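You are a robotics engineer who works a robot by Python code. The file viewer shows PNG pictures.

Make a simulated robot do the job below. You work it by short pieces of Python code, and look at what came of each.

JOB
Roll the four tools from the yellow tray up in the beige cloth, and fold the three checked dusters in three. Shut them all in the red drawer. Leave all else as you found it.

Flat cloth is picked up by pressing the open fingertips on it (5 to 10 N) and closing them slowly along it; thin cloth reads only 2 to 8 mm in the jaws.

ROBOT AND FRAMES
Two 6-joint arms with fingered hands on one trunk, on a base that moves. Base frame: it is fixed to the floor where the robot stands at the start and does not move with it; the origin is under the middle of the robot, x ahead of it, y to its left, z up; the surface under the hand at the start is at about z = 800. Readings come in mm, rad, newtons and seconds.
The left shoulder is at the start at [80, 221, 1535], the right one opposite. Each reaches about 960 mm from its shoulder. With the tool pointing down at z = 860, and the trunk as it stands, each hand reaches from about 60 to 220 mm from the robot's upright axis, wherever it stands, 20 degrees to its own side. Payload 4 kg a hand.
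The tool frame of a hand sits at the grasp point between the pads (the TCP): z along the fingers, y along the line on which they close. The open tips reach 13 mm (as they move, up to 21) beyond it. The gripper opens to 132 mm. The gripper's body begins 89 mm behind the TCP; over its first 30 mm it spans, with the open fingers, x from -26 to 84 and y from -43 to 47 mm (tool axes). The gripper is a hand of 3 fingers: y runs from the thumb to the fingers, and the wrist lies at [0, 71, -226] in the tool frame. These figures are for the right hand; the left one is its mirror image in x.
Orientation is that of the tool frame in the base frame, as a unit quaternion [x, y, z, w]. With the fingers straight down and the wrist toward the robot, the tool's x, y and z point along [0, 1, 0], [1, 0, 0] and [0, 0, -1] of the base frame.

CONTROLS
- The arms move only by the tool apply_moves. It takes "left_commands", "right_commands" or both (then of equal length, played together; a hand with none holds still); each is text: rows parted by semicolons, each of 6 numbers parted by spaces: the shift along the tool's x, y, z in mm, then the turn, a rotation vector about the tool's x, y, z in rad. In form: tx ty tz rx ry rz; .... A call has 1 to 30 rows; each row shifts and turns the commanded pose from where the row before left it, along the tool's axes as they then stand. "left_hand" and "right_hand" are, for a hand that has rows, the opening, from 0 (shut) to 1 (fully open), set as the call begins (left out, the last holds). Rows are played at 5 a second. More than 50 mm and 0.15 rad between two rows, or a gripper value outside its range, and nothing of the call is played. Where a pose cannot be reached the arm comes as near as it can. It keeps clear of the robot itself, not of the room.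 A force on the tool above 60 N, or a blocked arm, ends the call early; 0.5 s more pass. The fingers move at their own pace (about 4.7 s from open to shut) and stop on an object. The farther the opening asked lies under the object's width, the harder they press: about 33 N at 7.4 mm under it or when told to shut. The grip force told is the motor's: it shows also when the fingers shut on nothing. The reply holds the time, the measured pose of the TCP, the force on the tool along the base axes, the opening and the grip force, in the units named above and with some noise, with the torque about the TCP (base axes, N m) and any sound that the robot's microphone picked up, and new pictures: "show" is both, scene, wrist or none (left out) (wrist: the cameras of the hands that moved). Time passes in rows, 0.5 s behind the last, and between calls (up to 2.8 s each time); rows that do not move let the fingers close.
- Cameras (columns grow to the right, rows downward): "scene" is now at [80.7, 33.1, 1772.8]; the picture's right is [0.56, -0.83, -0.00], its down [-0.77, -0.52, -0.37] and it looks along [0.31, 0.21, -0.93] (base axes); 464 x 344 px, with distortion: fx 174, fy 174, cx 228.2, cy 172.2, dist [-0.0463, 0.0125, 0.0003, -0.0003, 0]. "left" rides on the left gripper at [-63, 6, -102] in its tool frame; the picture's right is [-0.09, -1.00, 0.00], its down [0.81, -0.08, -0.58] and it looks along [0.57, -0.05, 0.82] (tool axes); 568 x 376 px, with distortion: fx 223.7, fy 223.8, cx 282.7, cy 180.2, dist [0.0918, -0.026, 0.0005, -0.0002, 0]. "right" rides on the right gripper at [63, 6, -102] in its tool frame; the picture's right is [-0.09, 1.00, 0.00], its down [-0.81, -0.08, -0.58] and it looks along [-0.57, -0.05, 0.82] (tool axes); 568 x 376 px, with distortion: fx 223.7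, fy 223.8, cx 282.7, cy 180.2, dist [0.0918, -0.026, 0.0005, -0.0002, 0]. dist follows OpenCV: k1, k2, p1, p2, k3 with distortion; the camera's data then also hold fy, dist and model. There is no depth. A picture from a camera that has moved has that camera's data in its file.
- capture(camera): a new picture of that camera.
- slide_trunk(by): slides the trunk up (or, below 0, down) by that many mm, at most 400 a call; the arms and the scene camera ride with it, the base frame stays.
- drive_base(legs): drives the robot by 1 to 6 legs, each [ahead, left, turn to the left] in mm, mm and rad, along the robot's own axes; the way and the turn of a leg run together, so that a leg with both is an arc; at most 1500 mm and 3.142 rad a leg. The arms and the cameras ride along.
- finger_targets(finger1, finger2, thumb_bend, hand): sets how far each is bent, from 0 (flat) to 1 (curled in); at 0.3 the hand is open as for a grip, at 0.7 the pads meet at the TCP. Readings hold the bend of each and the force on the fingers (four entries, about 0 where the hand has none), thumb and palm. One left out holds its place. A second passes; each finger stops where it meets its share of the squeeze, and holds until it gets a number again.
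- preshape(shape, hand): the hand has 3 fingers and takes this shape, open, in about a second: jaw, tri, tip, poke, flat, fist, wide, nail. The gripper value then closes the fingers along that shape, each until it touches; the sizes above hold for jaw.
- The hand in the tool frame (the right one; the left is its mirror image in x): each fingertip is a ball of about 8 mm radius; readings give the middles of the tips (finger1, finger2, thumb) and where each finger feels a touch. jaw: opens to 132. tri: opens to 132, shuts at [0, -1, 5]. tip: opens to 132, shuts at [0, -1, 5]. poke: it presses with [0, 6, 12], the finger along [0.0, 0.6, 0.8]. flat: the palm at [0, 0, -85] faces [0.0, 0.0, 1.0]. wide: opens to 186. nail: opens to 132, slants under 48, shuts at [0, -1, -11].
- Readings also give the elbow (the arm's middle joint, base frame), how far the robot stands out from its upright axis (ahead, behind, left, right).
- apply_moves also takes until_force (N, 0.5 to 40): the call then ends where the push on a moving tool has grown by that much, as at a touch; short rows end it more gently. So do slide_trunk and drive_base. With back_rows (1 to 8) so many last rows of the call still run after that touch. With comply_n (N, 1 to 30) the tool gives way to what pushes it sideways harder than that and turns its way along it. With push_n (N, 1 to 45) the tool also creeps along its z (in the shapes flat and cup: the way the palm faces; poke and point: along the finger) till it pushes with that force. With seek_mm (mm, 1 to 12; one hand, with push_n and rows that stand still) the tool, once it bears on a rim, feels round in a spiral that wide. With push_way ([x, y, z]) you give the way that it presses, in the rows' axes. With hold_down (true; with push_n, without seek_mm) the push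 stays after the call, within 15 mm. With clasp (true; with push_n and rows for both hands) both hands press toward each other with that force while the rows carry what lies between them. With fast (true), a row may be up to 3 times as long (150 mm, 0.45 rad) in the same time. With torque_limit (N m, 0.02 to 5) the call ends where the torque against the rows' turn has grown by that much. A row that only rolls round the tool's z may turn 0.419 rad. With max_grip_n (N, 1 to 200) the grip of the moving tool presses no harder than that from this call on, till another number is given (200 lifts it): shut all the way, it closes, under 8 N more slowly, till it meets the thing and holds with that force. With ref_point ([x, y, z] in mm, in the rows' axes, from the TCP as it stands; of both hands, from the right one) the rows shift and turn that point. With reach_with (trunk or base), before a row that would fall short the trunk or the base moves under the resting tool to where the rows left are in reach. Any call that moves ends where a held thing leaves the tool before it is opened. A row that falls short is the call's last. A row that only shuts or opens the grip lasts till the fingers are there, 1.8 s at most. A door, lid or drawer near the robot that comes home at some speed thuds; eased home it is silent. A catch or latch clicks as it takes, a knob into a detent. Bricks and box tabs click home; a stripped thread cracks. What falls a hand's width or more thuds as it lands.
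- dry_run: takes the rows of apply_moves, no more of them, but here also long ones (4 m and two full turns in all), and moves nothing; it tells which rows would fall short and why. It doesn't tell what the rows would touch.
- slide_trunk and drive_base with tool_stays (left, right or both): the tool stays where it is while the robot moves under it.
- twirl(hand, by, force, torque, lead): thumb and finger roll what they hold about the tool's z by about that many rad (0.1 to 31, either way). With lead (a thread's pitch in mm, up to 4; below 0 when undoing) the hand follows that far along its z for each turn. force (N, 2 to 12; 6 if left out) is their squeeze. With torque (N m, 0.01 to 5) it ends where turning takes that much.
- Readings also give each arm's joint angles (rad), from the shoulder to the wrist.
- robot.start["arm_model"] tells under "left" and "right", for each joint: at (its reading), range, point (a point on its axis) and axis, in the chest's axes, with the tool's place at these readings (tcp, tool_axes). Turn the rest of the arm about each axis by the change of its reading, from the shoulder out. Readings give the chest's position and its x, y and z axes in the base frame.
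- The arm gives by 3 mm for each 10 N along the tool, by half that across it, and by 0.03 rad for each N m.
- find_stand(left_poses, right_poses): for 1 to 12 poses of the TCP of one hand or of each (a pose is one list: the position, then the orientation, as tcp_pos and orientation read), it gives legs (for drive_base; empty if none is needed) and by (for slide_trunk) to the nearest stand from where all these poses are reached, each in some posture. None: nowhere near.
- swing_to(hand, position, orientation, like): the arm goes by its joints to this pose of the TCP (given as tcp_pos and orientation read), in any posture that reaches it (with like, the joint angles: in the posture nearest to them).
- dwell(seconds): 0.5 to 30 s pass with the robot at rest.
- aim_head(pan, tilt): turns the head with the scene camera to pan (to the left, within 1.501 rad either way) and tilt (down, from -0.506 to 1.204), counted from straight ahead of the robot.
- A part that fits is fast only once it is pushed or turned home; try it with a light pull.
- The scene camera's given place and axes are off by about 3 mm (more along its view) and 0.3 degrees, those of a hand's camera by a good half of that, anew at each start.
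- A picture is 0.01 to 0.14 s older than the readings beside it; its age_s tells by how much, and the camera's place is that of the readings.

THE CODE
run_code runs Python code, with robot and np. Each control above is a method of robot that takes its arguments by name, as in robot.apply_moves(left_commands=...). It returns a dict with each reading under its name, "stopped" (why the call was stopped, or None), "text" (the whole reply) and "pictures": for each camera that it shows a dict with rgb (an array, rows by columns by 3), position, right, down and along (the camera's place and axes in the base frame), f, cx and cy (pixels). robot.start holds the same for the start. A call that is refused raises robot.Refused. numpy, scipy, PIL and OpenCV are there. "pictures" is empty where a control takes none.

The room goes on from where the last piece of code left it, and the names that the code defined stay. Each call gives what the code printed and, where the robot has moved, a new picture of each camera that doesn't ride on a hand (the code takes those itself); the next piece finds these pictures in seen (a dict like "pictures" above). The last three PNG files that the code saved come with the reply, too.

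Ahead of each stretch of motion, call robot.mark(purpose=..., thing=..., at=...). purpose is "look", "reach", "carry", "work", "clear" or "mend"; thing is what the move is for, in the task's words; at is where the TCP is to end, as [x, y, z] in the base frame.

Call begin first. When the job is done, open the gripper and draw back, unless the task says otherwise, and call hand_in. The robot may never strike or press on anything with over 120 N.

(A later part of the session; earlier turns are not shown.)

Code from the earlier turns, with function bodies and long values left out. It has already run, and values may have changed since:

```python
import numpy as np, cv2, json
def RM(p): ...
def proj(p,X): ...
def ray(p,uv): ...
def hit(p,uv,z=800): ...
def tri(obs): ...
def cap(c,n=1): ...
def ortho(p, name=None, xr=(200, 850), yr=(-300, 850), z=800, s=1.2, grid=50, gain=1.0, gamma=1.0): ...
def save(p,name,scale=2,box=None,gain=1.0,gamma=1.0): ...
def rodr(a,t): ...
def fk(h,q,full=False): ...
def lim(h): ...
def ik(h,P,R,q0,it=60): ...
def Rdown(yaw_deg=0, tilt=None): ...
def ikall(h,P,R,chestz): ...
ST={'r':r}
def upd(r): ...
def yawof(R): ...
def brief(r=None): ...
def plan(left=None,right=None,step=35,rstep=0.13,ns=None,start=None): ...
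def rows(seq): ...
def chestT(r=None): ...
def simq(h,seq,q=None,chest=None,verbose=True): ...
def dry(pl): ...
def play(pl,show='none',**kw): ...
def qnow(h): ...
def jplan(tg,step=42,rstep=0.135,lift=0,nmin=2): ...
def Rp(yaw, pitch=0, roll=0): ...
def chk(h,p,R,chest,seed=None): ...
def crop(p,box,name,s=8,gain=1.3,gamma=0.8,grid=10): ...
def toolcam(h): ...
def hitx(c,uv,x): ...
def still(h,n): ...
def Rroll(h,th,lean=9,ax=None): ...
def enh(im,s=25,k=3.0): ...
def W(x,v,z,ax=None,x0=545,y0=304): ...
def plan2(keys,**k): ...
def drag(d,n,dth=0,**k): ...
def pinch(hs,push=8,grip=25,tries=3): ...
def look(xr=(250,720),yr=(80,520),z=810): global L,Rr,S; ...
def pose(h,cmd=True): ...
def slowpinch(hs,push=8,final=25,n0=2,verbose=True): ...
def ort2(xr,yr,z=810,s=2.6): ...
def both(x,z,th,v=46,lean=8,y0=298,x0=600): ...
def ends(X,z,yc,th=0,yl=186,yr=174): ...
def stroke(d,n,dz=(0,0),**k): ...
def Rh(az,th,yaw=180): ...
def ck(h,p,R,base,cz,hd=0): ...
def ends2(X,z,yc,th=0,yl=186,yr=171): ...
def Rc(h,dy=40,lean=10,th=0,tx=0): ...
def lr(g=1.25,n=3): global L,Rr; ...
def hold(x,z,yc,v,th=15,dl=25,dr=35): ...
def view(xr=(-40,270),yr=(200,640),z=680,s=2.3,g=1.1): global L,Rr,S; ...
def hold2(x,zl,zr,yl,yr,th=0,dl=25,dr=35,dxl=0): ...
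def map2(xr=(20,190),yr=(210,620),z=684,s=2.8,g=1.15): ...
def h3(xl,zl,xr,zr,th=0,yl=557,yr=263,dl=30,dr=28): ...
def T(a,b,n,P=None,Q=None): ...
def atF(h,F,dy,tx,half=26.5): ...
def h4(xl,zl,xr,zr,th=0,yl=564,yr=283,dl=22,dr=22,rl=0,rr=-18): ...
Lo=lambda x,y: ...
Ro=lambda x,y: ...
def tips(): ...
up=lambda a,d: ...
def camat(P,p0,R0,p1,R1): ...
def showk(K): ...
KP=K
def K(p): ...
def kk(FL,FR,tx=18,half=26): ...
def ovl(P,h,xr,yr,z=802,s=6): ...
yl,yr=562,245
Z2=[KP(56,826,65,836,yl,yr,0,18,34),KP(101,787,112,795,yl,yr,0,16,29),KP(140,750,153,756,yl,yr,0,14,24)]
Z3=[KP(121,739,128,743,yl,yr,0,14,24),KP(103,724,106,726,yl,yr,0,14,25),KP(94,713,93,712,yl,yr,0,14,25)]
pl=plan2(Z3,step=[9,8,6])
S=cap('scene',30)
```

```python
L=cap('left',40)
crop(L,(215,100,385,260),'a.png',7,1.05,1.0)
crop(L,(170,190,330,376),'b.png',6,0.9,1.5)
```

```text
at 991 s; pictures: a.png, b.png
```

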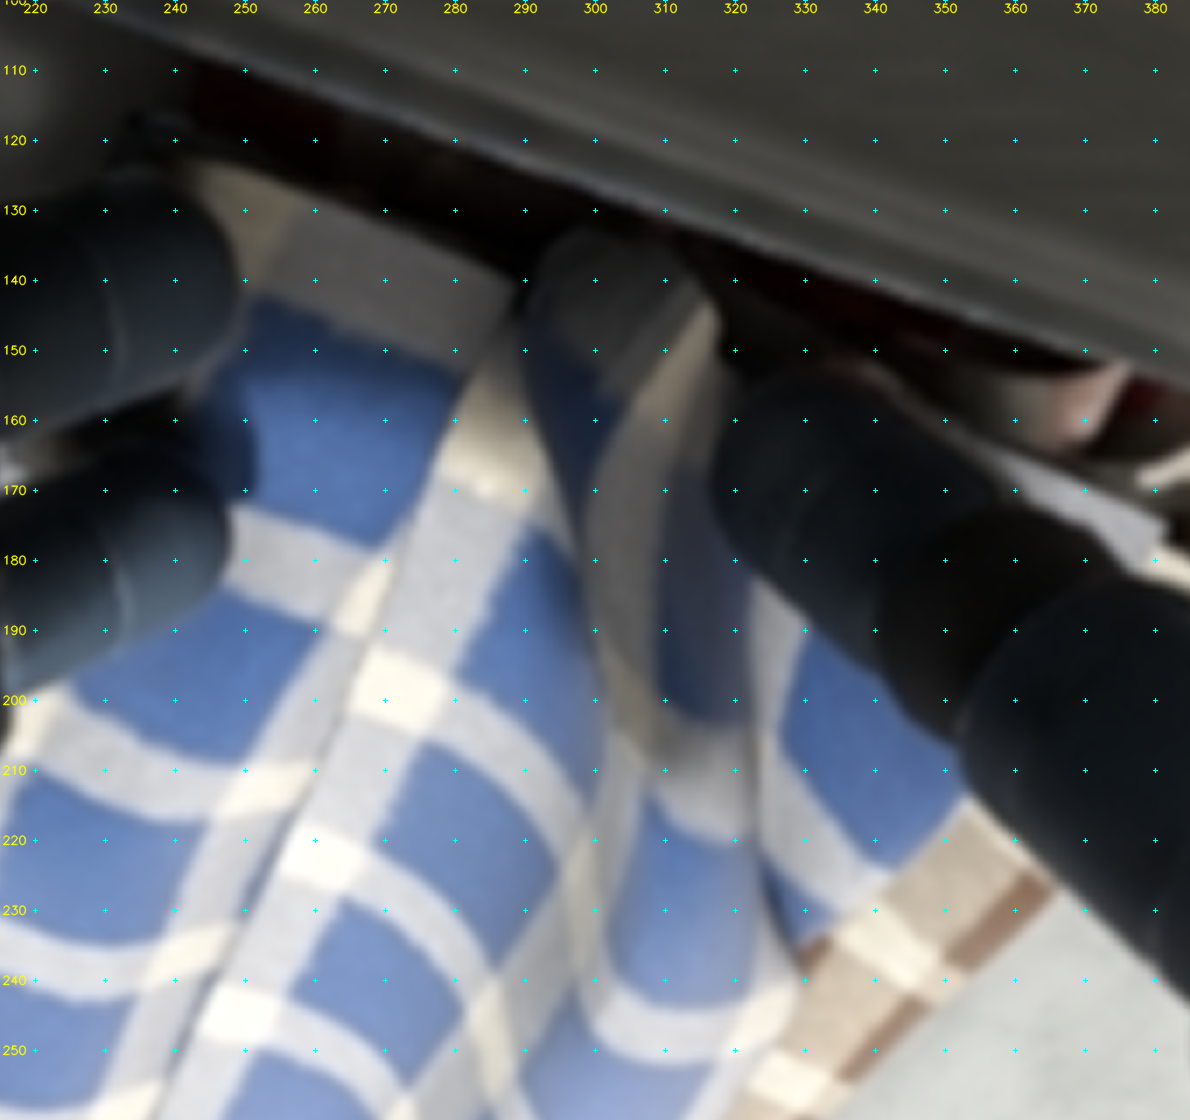

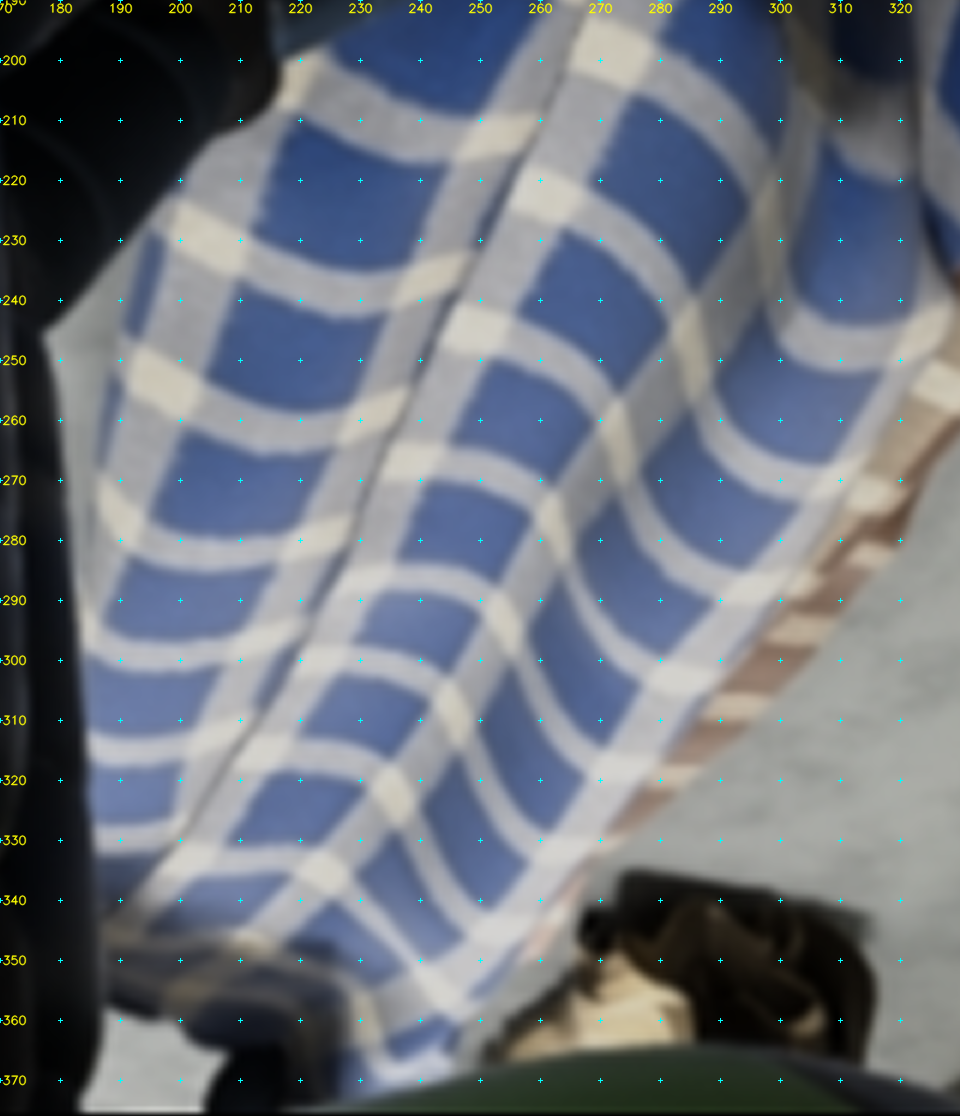

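```python
RLq=Rc('left',14,0,0,1)
pl=plan(left=[(np.array([80,560,724.]),RLq),(np.array([106,537,724.]),RLq),(np.array([107.5,536.5,704.]),RLq)],step=[13,18,7]); dry(pl)
robot.mark(purpose='work',thing='blue checked duster (smooth the last third to the near fold)',at=[89,532,704])
r=play(pl); brief(); tips()
L=cap('left',30); Rr=cap('right',30)
crop(L,(170,60,390,260),'a.png',5,1.3,0.85)
map2(xr=(0,190),yr=(200,620),z=698,s=2.8,g=1.1)
```

```text
every row is in reach
left fingertips at the last pose, as now bent (base frame): [[79.0, 542.0, 698.0], [84.0, 519.0, 698.0], [134.0, 544.0, 700.0]]
t 993.3 stopped None base [-307.8, 543.9, 0.004] chest z 1380.9
  left [107.6, 536.2, 704.3] yaw -166.2 z [ 0.01  0.01 -1.  ] F [-0.3, -0.1, 2.4] open 37.7 grip 0.0 ff [0.1, 0.0, 0.1, 0.0, 0.0, 0.0] q [-0.76 -0.03  1.49 -0.66 -1.12 -1.95]
  right [71.3, 244.9, 710.8] yaw 153.8 z [ 0. -0. -1.] F [-0.4, 0.8, 1.4] open 38.0 grip 0.1 ff [0.0, 0.0, 0.0, 0.1, 0.0, 0.0] q [ 0.2  -0.36  1.8  -0.24 -0.78 -2.78]
  >> left joints allow a turn about the tool's z of: [0.698, -1.745]
  >> stops so far: 1
left [[79.3, 541.7, 699.5], [84.1, 517.5, 698.7], [134.2, 543.7, 700.8]]
right [[41.7, 246.1, 706.1], [53.2, 267.3, 705.4], [97.0, 231.6, 707.0]]
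at 993 s; pictures: scene, a.png, o.png
```

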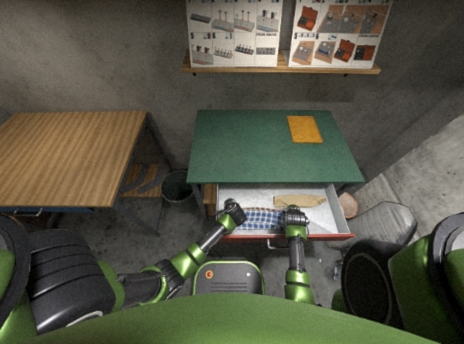

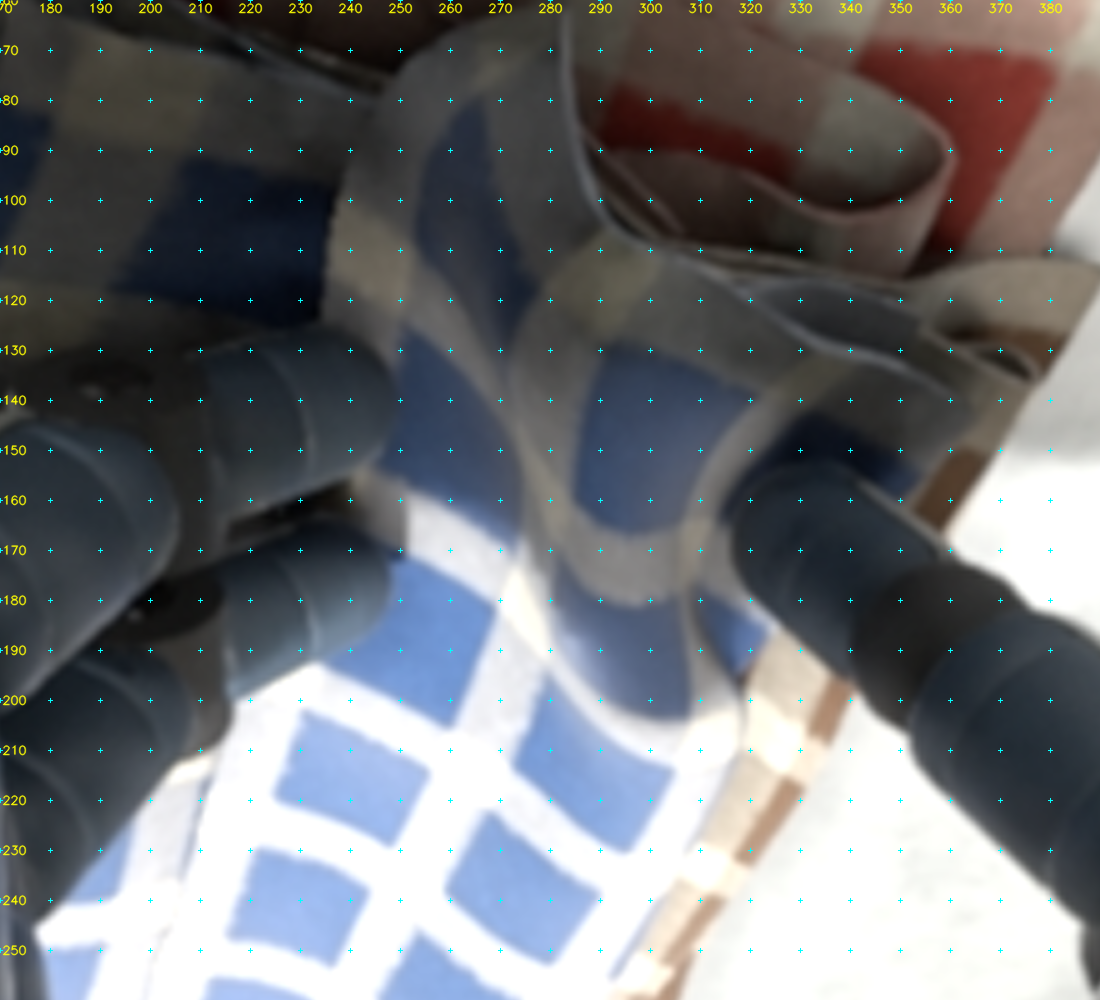

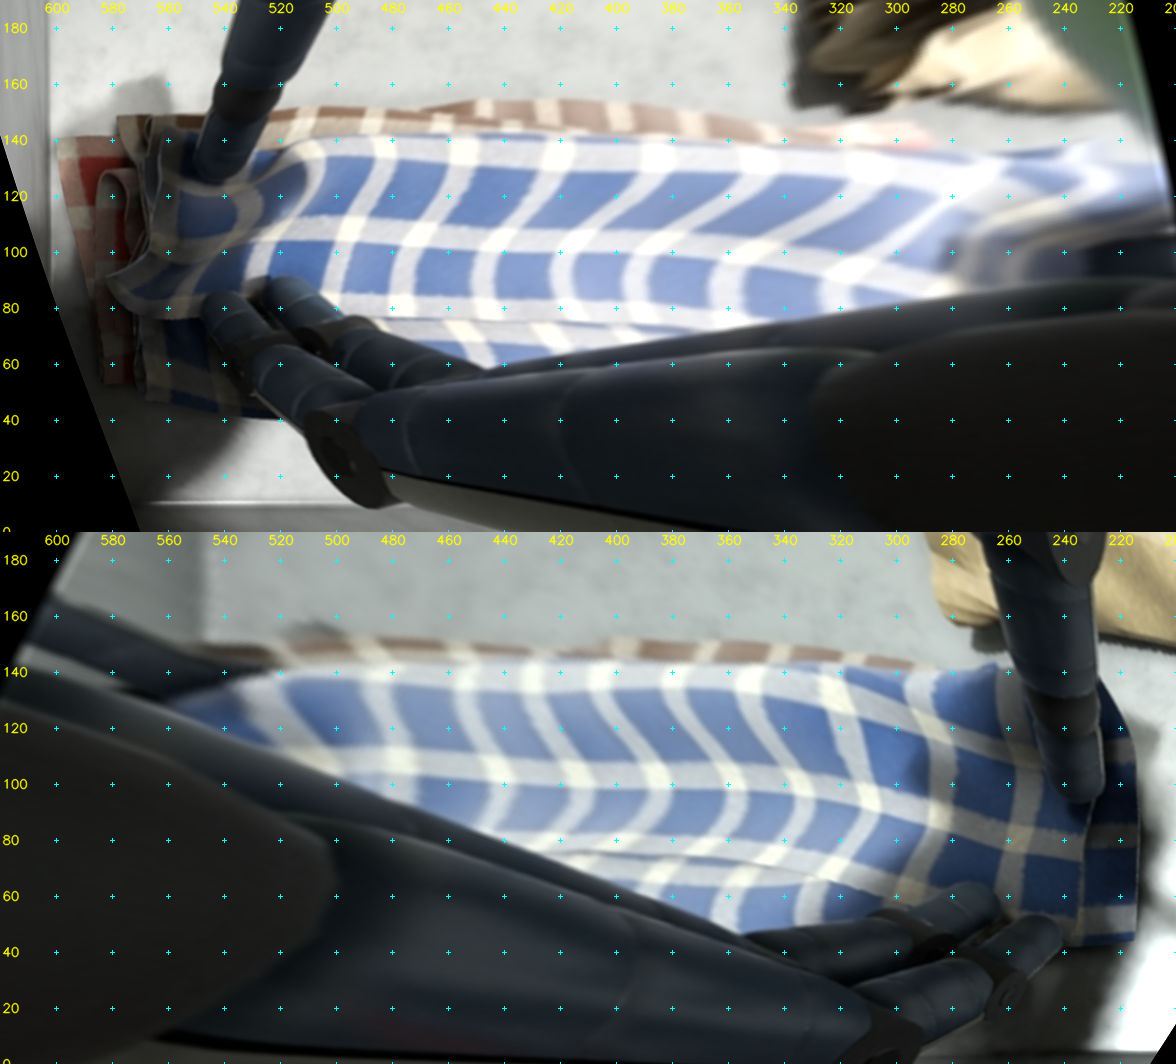

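```python
k1=atF('left',[79,529.6,698.3],14,8,29); k2=atF('left',[48,529.6,698.],14,12,38)
pl=plan(left=[k1,k2],ns=[2,6]); dry(pl)
r=play(pl,left_hand=0.44); brief(); tips()
L=cap('left',30); Rr=cap('right',30)
crop(L,(150,60,390,260),'a.png',5,1.3,0.85)
map2(xr=(0,190),yr=(200,620),z=698,s=2.8,g=1.1)
S=cap('scene',30); ortho(S,'o2.png',xr=(-20,230),yr=(190,630),z=698,s=2.4,grid=20,gain=1.2,gamma=0.9)
```

```text
every row is in reach
left fingertips at the last pose, as now bent (base frame): [[56.0, 545.0, 700.0], [61.0, 521.0, 699.0], [110.0, 546.0, 712.0]]
t 995.7 stopped None base [-307.8, 543.9, 0.004] chest z 1380.8
  left [82.3, 538.7, 710.0] yaw -166.1 z [ 0.2   0.05 -0.98] F [0.0, -0.2, 0.3] open 27.3 grip 0.9 ff [0.0, 0.1, 0.1, 0.0, 0.1, 0.1] q [-0.91 -0.13  1.55 -0.91 -1.15 -1.71]
  right [71.2, 245.0, 710.9] yaw 153.8 z [ 0. -0. -1.] F [-0.5, 0.8, 1.3] open 38.0 grip 0.1 ff [0.0, 0.0, 0.1, 0.0, 0.0, 0.0] q [ 0.2  -0.36  1.8  -0.24 -0.78 -2.78]
  >> left joints allow a turn about the tool's z of: [0.873, -1.745]
  >> stops so far: 1
left [[60.5, 545.1, 700.6], [69.5, 523.3, 701.5], [103.9, 543.9, 711.1]]
right [[41.6, 246.2, 706.2], [53.1, 267.4, 705.5], [96.9, 231.7, 707.1]]
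at 996 s; pictures: scene, a.png, o.png, o2.png
```

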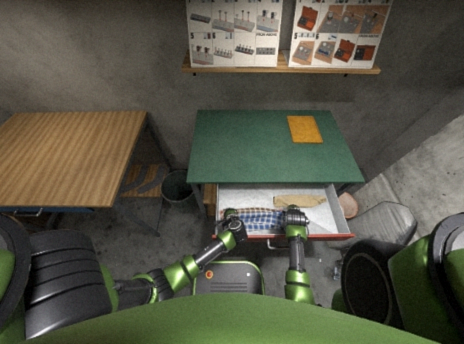

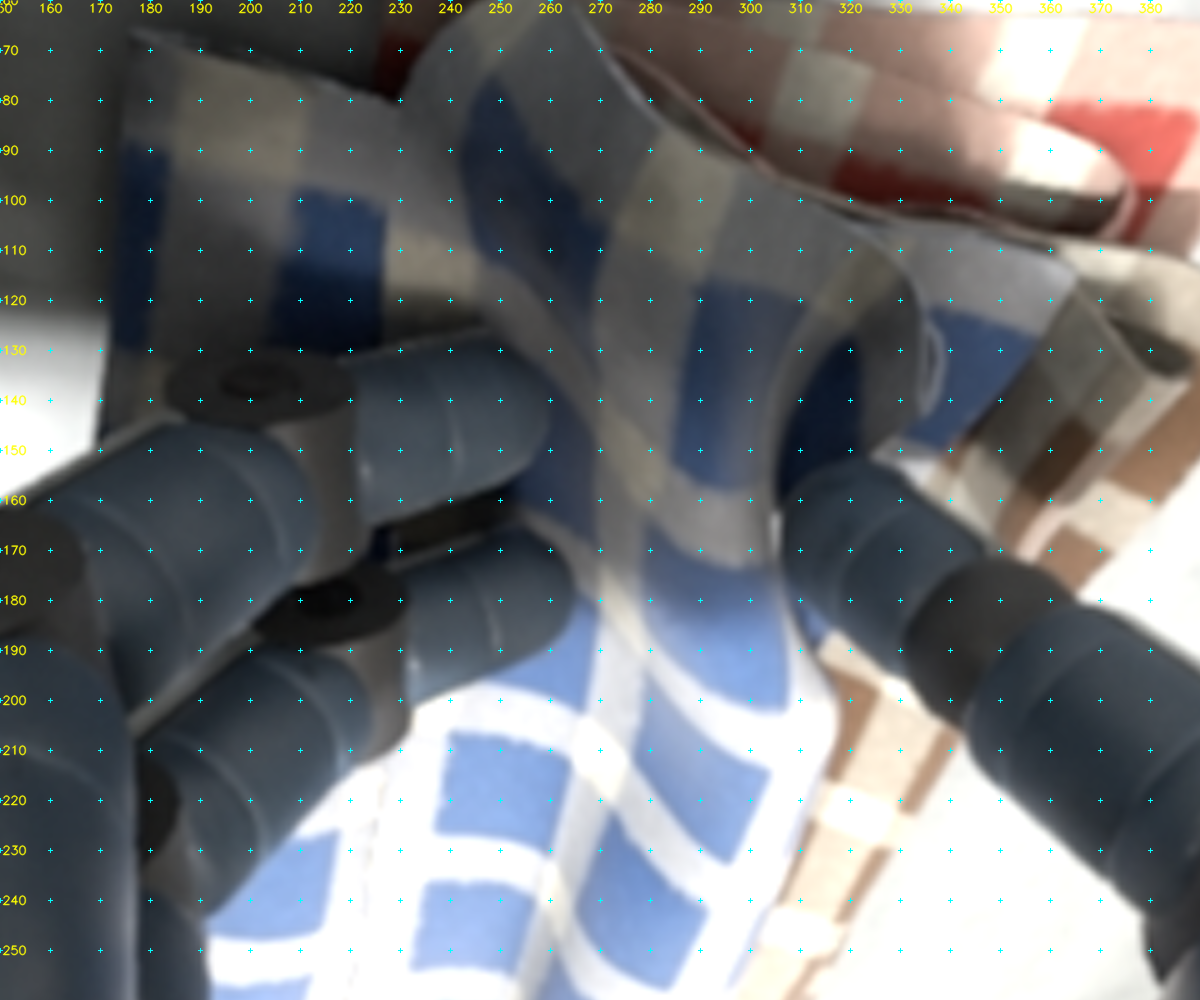

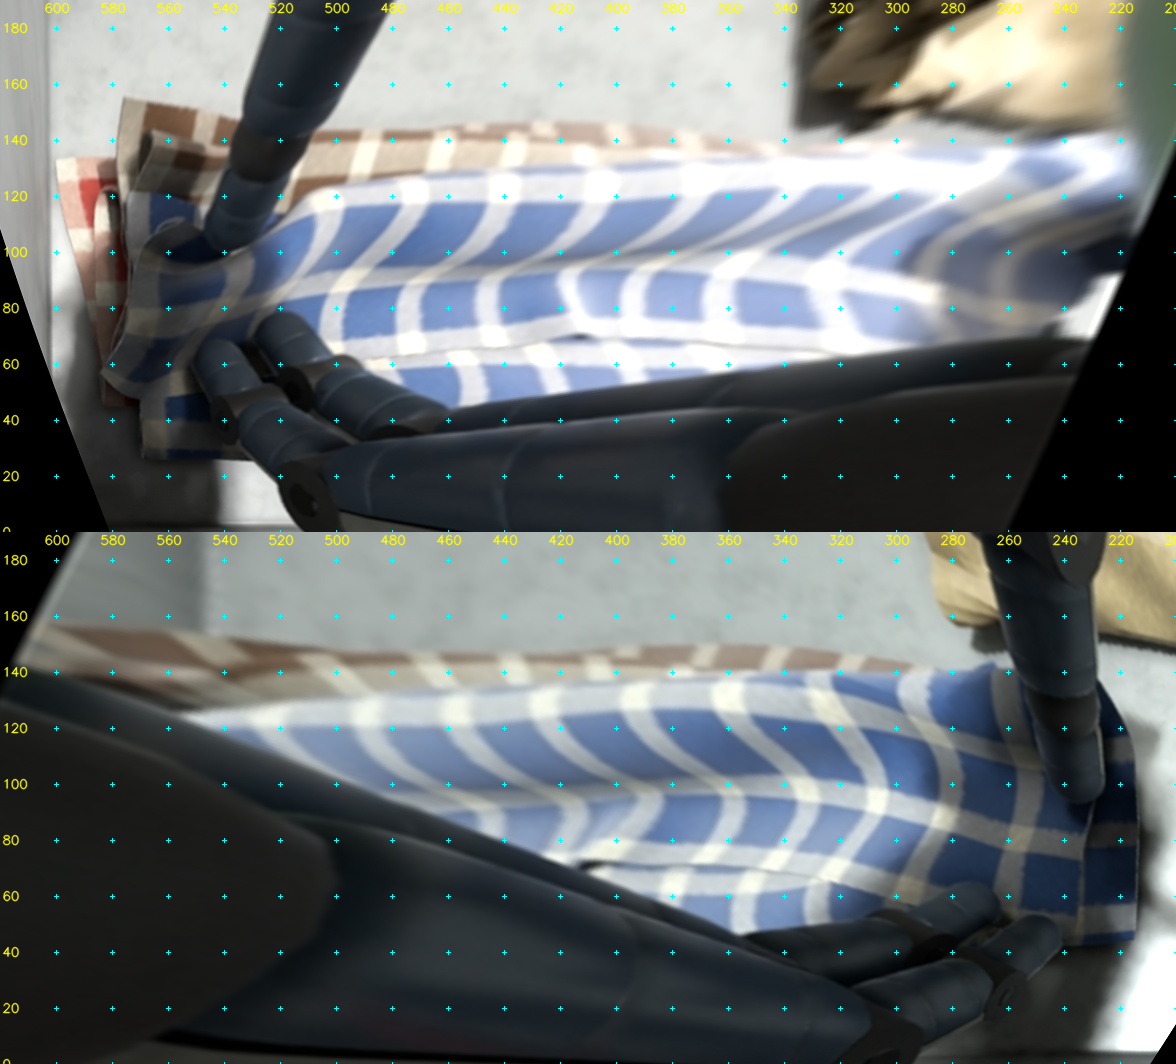

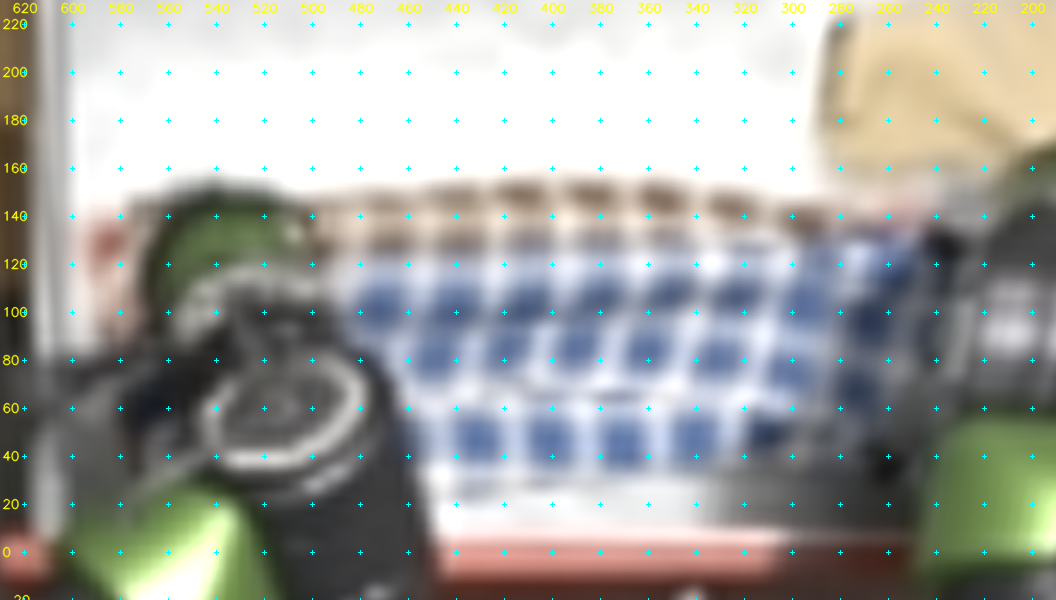

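```python
print(ST['r']['text'][:900])
r=upd(robot.dwell(seconds=0.5)) if False else None
crop(L,(170,190,330,376),'b.png',6,0.9,1.5)
crop(Rr,(210,150,400,350),'a.png',5,0.95,1.3)
```

```text
clock: 995.7
left_tcp_pos: [82.3, 538.7, 710.0]
left_orientation: [0.783, -0.613, 0.066, -0.081]
left_ft_force: [0.0, -0.2, 0.3]
left_wrist_torque: [-0.01, -0.01, -0.03]
left_opening: 27.3
left_grasp_force: 0.9
left_shape: jaw
left_bend: [0.62, 0.65, 0.61]
left_finger forces: [0.0, 0.1, 0.1, 0.0, 0.1, 0.1]
left_fingertips: [[-11.5, 21.1, 5.1], [11.9, 17.5, 5.0], [0.1, -22.0, 3.5]]
left_joint angles: [-0.913, -0.129, 0.0, 1.553, -0.909, -1.152, -1.709]
left_elbow: [-234.0, 776.0, 1004.0]
right_tcp_pos: [71.2, 245.0, 710.9]
right_orientation: [-0.528, 0.849, -0.001, 0.001]
right_ft_force: [-0.5, 0.8, 1.3]
right_wrist_torque: [-0.14, -0.05, -0.01]
right_opening: 38.0
right_grasp_force: 0.1
right_shape: jaw
right_bend: [0.59, 0.59, 0.58]
right_finger forces: [0.0, 0.0, 0.1, 0.0, 0.0, 0.0]
right_fingertips: [[12.0, 27.1, 4.6], [-12.1, 26.2, 5.3], [0.6, -28.9, 3.9]]
right_joint angles: [0.201,
at 996 s; pictures: b.png, a.png
```

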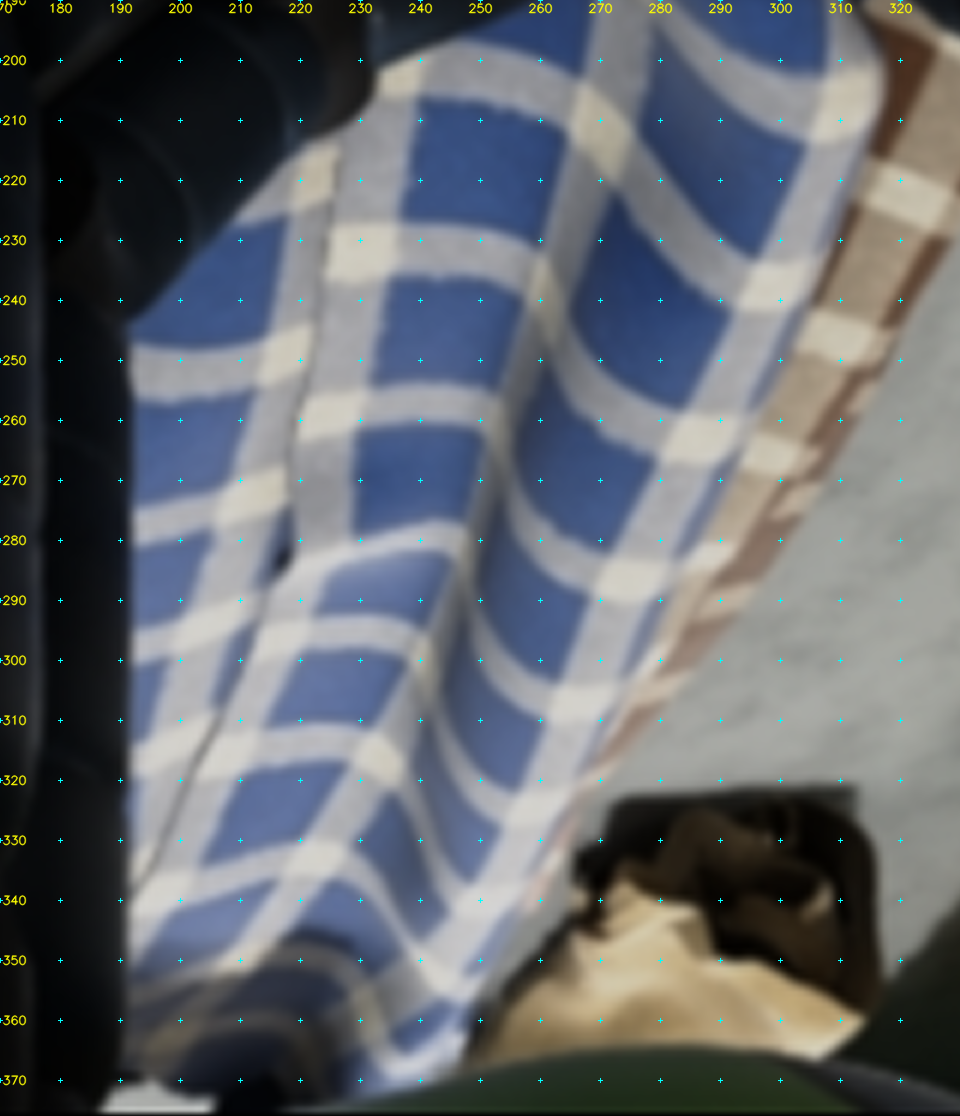

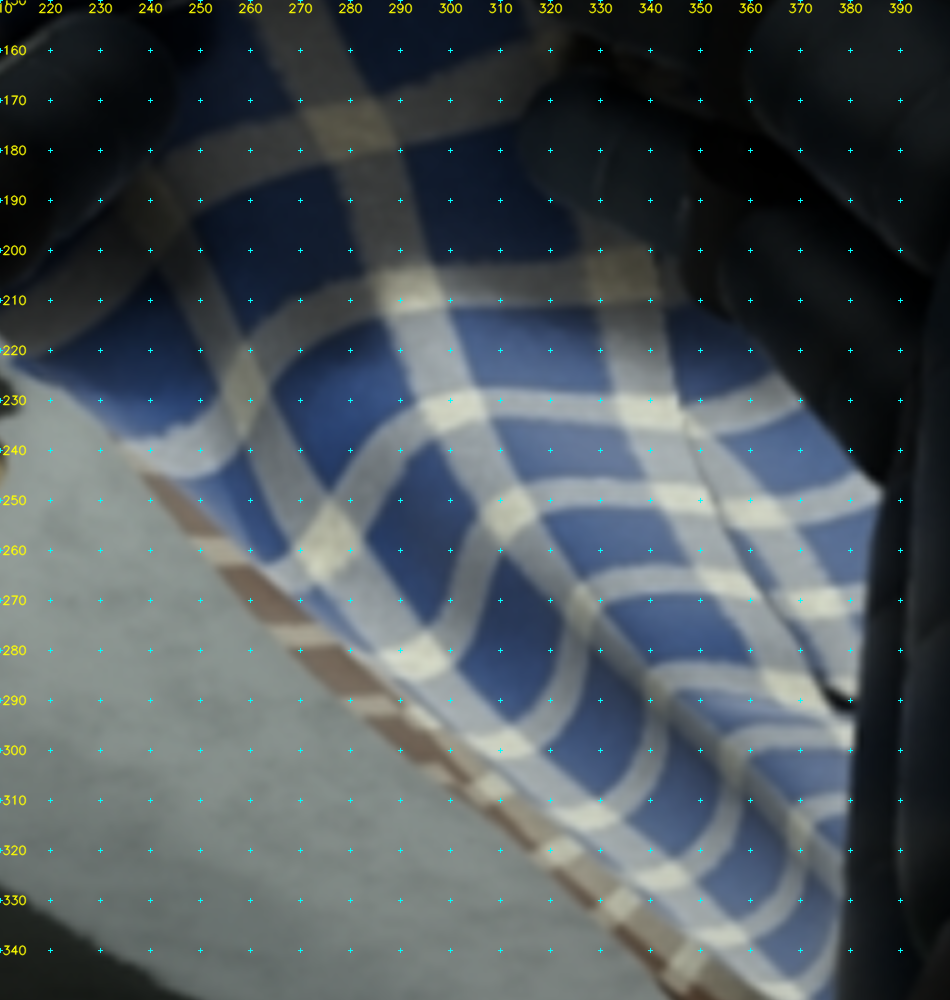

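```python
h1=[(np.array([86,539,742.]),Rc('left',14,0,0,10)),atF('left',[108,500,775.],11,8,27)]
h2=[(np.array([73,246,742.]),Rc('right',26,0,0,2)),atF('right',[112,322,775.],22,8,27)]
pl=plan(left=h1,right=h2,step=[12,22]); dry(pl)
robot.mark(purpose='work',thing='blue checked duster (smooth the last third)',at=[130,495,720])
r=play(plan(left=h1[:1],right=h2[:1],step=12)); r=play(plan(left=h1[1:],right=h2[1:],step=22),left_hand=0.28,right_hand=0.28); brief(); tips()
L=cap('left',30); Rr=cap('right',30); lr(1.1,10)
map2(xr=(0,190),yr=(200,620),z=700,s=2.8,g=1.0)
S=cap('scene',30); ortho(S,'o2.png',xr=(-20,230),yr=(190,630),z=698,s=2.4,grid=20,gain=1.2,gamma=0.9)
```

```text
every row is in reach
left fingertips at the last pose, as now bent (base frame): [[112.0, 513.0, 776.0], [120.0, 490.0, 777.0], [155.0, 510.0, 784.0]]
right fingertips at the last pose, as now bent (base frame): [[108.0, 311.0, 775.0], [118.0, 333.0, 775.0], [163.0, 302.0, 783.0]]
t 998.3 stopped None base [-307.8, 543.9, 0.004] chest z 1380.8
  left [134.8, 505.6, 783.7] yaw -168.6 z [ 0.14  0.02 -0.99] F [-0.8, 0.0, -0.2] open 36.5 grip 0.1 ff [0.0, 0.0, 0.0, 0.0, 0.0, 0.1] q [-0.82  0.    1.66 -0.73 -1.23 -2.02]
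  right [135.9, 312.1, 783.2] yaw 158.2 z [ 0.13 -0.05 -0.99] F [-0.5, 0.6, 0.7] open 38.0 grip 0.1 ff [0.0, 0.0, 0.1, 0.0, 0.0, 0.0] q [-0.09 -0.3   1.94 -0.44 -0.91 -2.53]
  >> left joints allow a turn about the tool's z of: [0.698, -1.222]
  >> right joints allow a turn about the tool's z of: [1.745, -0.175]
  >> stops so far: 1
left [[107.8, 512.0, 774.3], [114.0, 489.1, 774.8], [161.4, 511.7, 783.0]]
right [[107.1, 310.7, 775.0], [117.0, 332.7, 774.4], [162.7, 300.7, 783.2]]
at 998 s; pictures: scene, lr.png, o.png, o2.png
```

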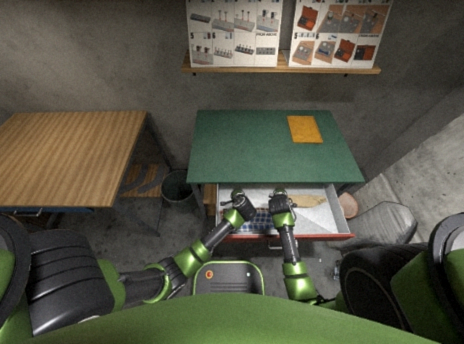

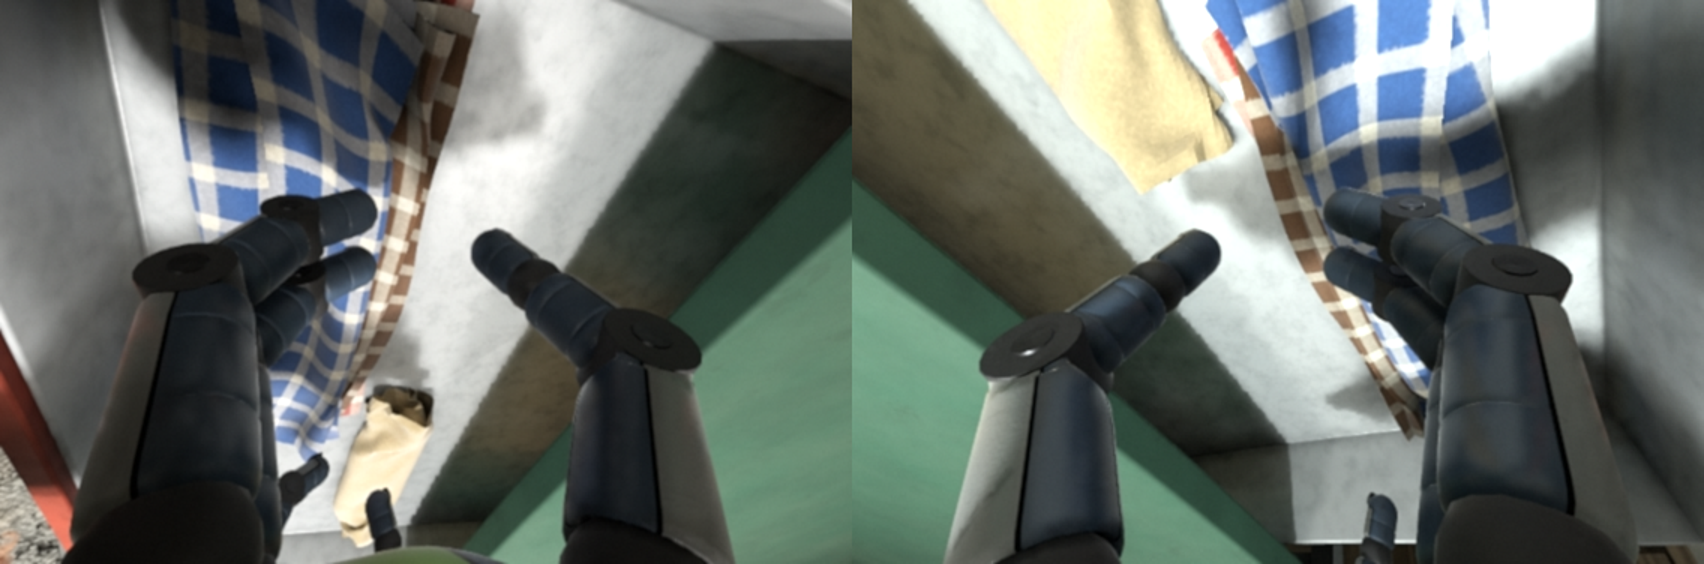

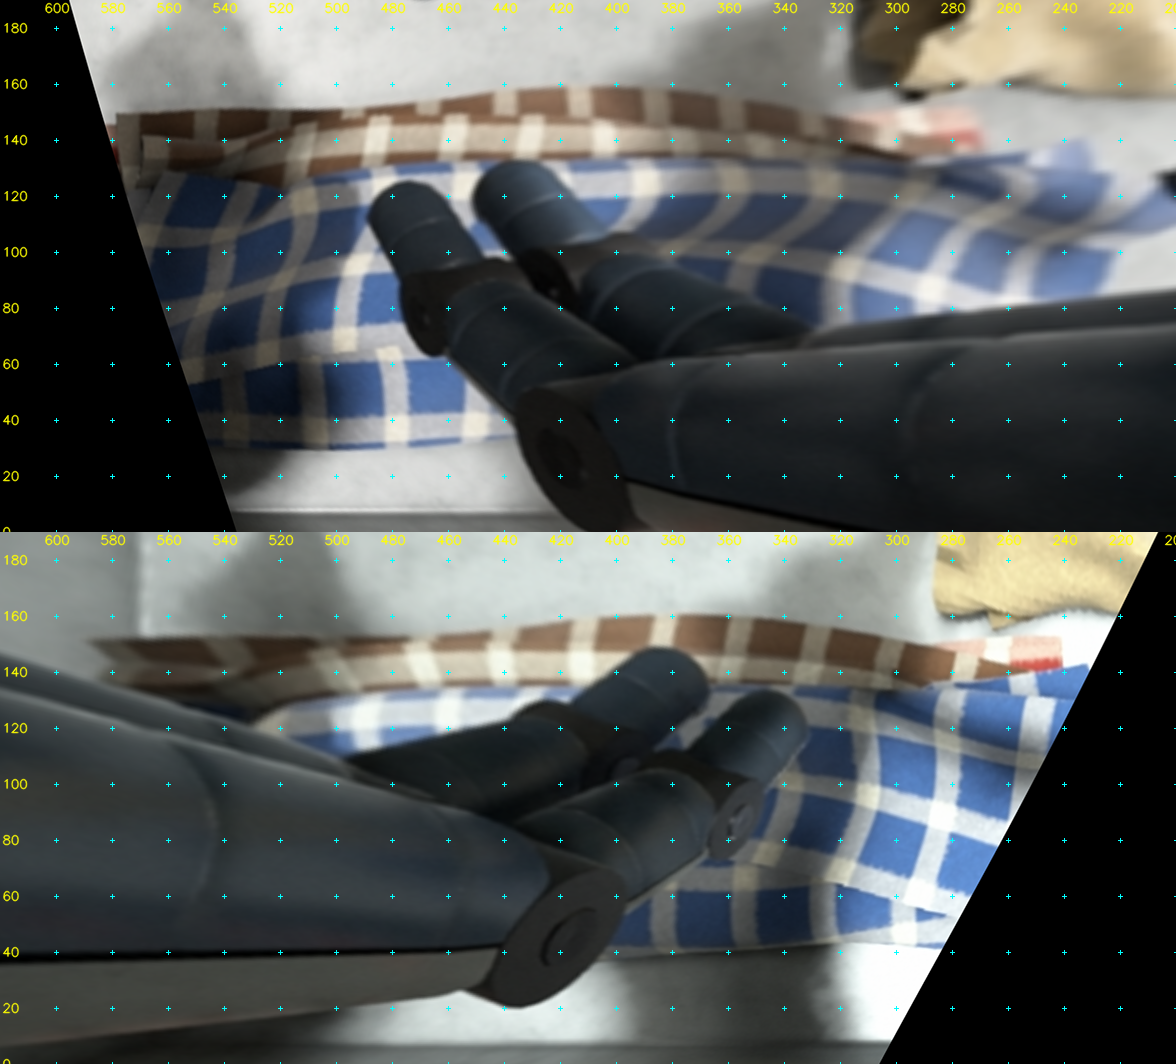

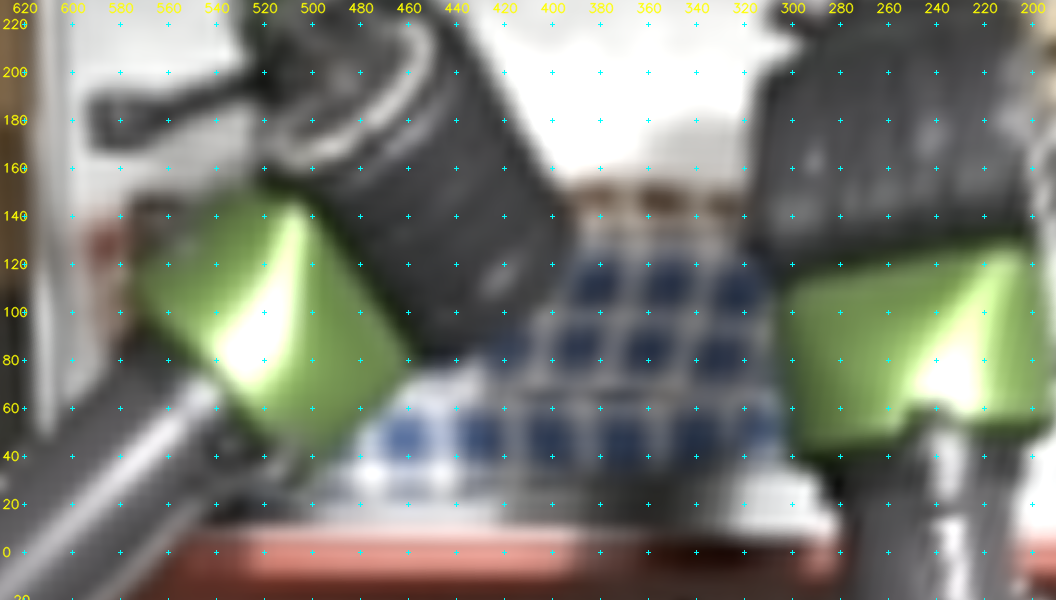

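```python
import inspect
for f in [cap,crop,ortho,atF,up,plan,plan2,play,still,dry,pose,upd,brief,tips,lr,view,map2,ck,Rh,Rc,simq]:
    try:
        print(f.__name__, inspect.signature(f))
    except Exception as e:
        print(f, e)
brief()
p=cap('scene','sc_now')
```

```text
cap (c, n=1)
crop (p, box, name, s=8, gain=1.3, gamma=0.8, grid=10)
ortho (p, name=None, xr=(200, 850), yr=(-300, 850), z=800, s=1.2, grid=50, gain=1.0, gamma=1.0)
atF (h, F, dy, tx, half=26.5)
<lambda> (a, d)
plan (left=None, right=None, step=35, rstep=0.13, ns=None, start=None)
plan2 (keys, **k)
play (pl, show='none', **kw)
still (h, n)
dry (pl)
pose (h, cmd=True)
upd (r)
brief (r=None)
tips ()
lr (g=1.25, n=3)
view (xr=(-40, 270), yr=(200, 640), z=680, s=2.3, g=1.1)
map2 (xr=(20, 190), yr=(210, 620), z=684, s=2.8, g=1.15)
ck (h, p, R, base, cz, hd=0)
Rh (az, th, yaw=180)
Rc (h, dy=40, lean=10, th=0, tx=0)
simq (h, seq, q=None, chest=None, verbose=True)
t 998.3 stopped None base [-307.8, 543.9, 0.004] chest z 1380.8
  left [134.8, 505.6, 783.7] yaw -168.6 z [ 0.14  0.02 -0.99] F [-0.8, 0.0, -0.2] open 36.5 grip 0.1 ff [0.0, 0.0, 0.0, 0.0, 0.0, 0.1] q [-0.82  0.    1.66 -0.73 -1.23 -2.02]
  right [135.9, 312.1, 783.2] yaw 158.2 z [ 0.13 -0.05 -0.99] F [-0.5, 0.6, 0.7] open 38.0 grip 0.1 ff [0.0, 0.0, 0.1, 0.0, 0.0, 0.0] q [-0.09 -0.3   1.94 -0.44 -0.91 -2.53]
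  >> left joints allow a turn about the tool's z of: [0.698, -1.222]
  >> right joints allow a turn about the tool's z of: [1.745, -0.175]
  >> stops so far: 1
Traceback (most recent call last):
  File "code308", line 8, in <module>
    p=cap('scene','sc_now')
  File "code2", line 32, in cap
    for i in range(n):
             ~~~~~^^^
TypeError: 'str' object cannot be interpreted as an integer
at 998 s; pictures: none, as the robot has not moved
```

```python
p=cap('scene',3)
crop(p,(0,0,464,344),'sc_now.png',s=3,grid=50)
map2()
lr()
```

```text
at 998 s; pictures: sc_now.png, o.png, lr.png
```

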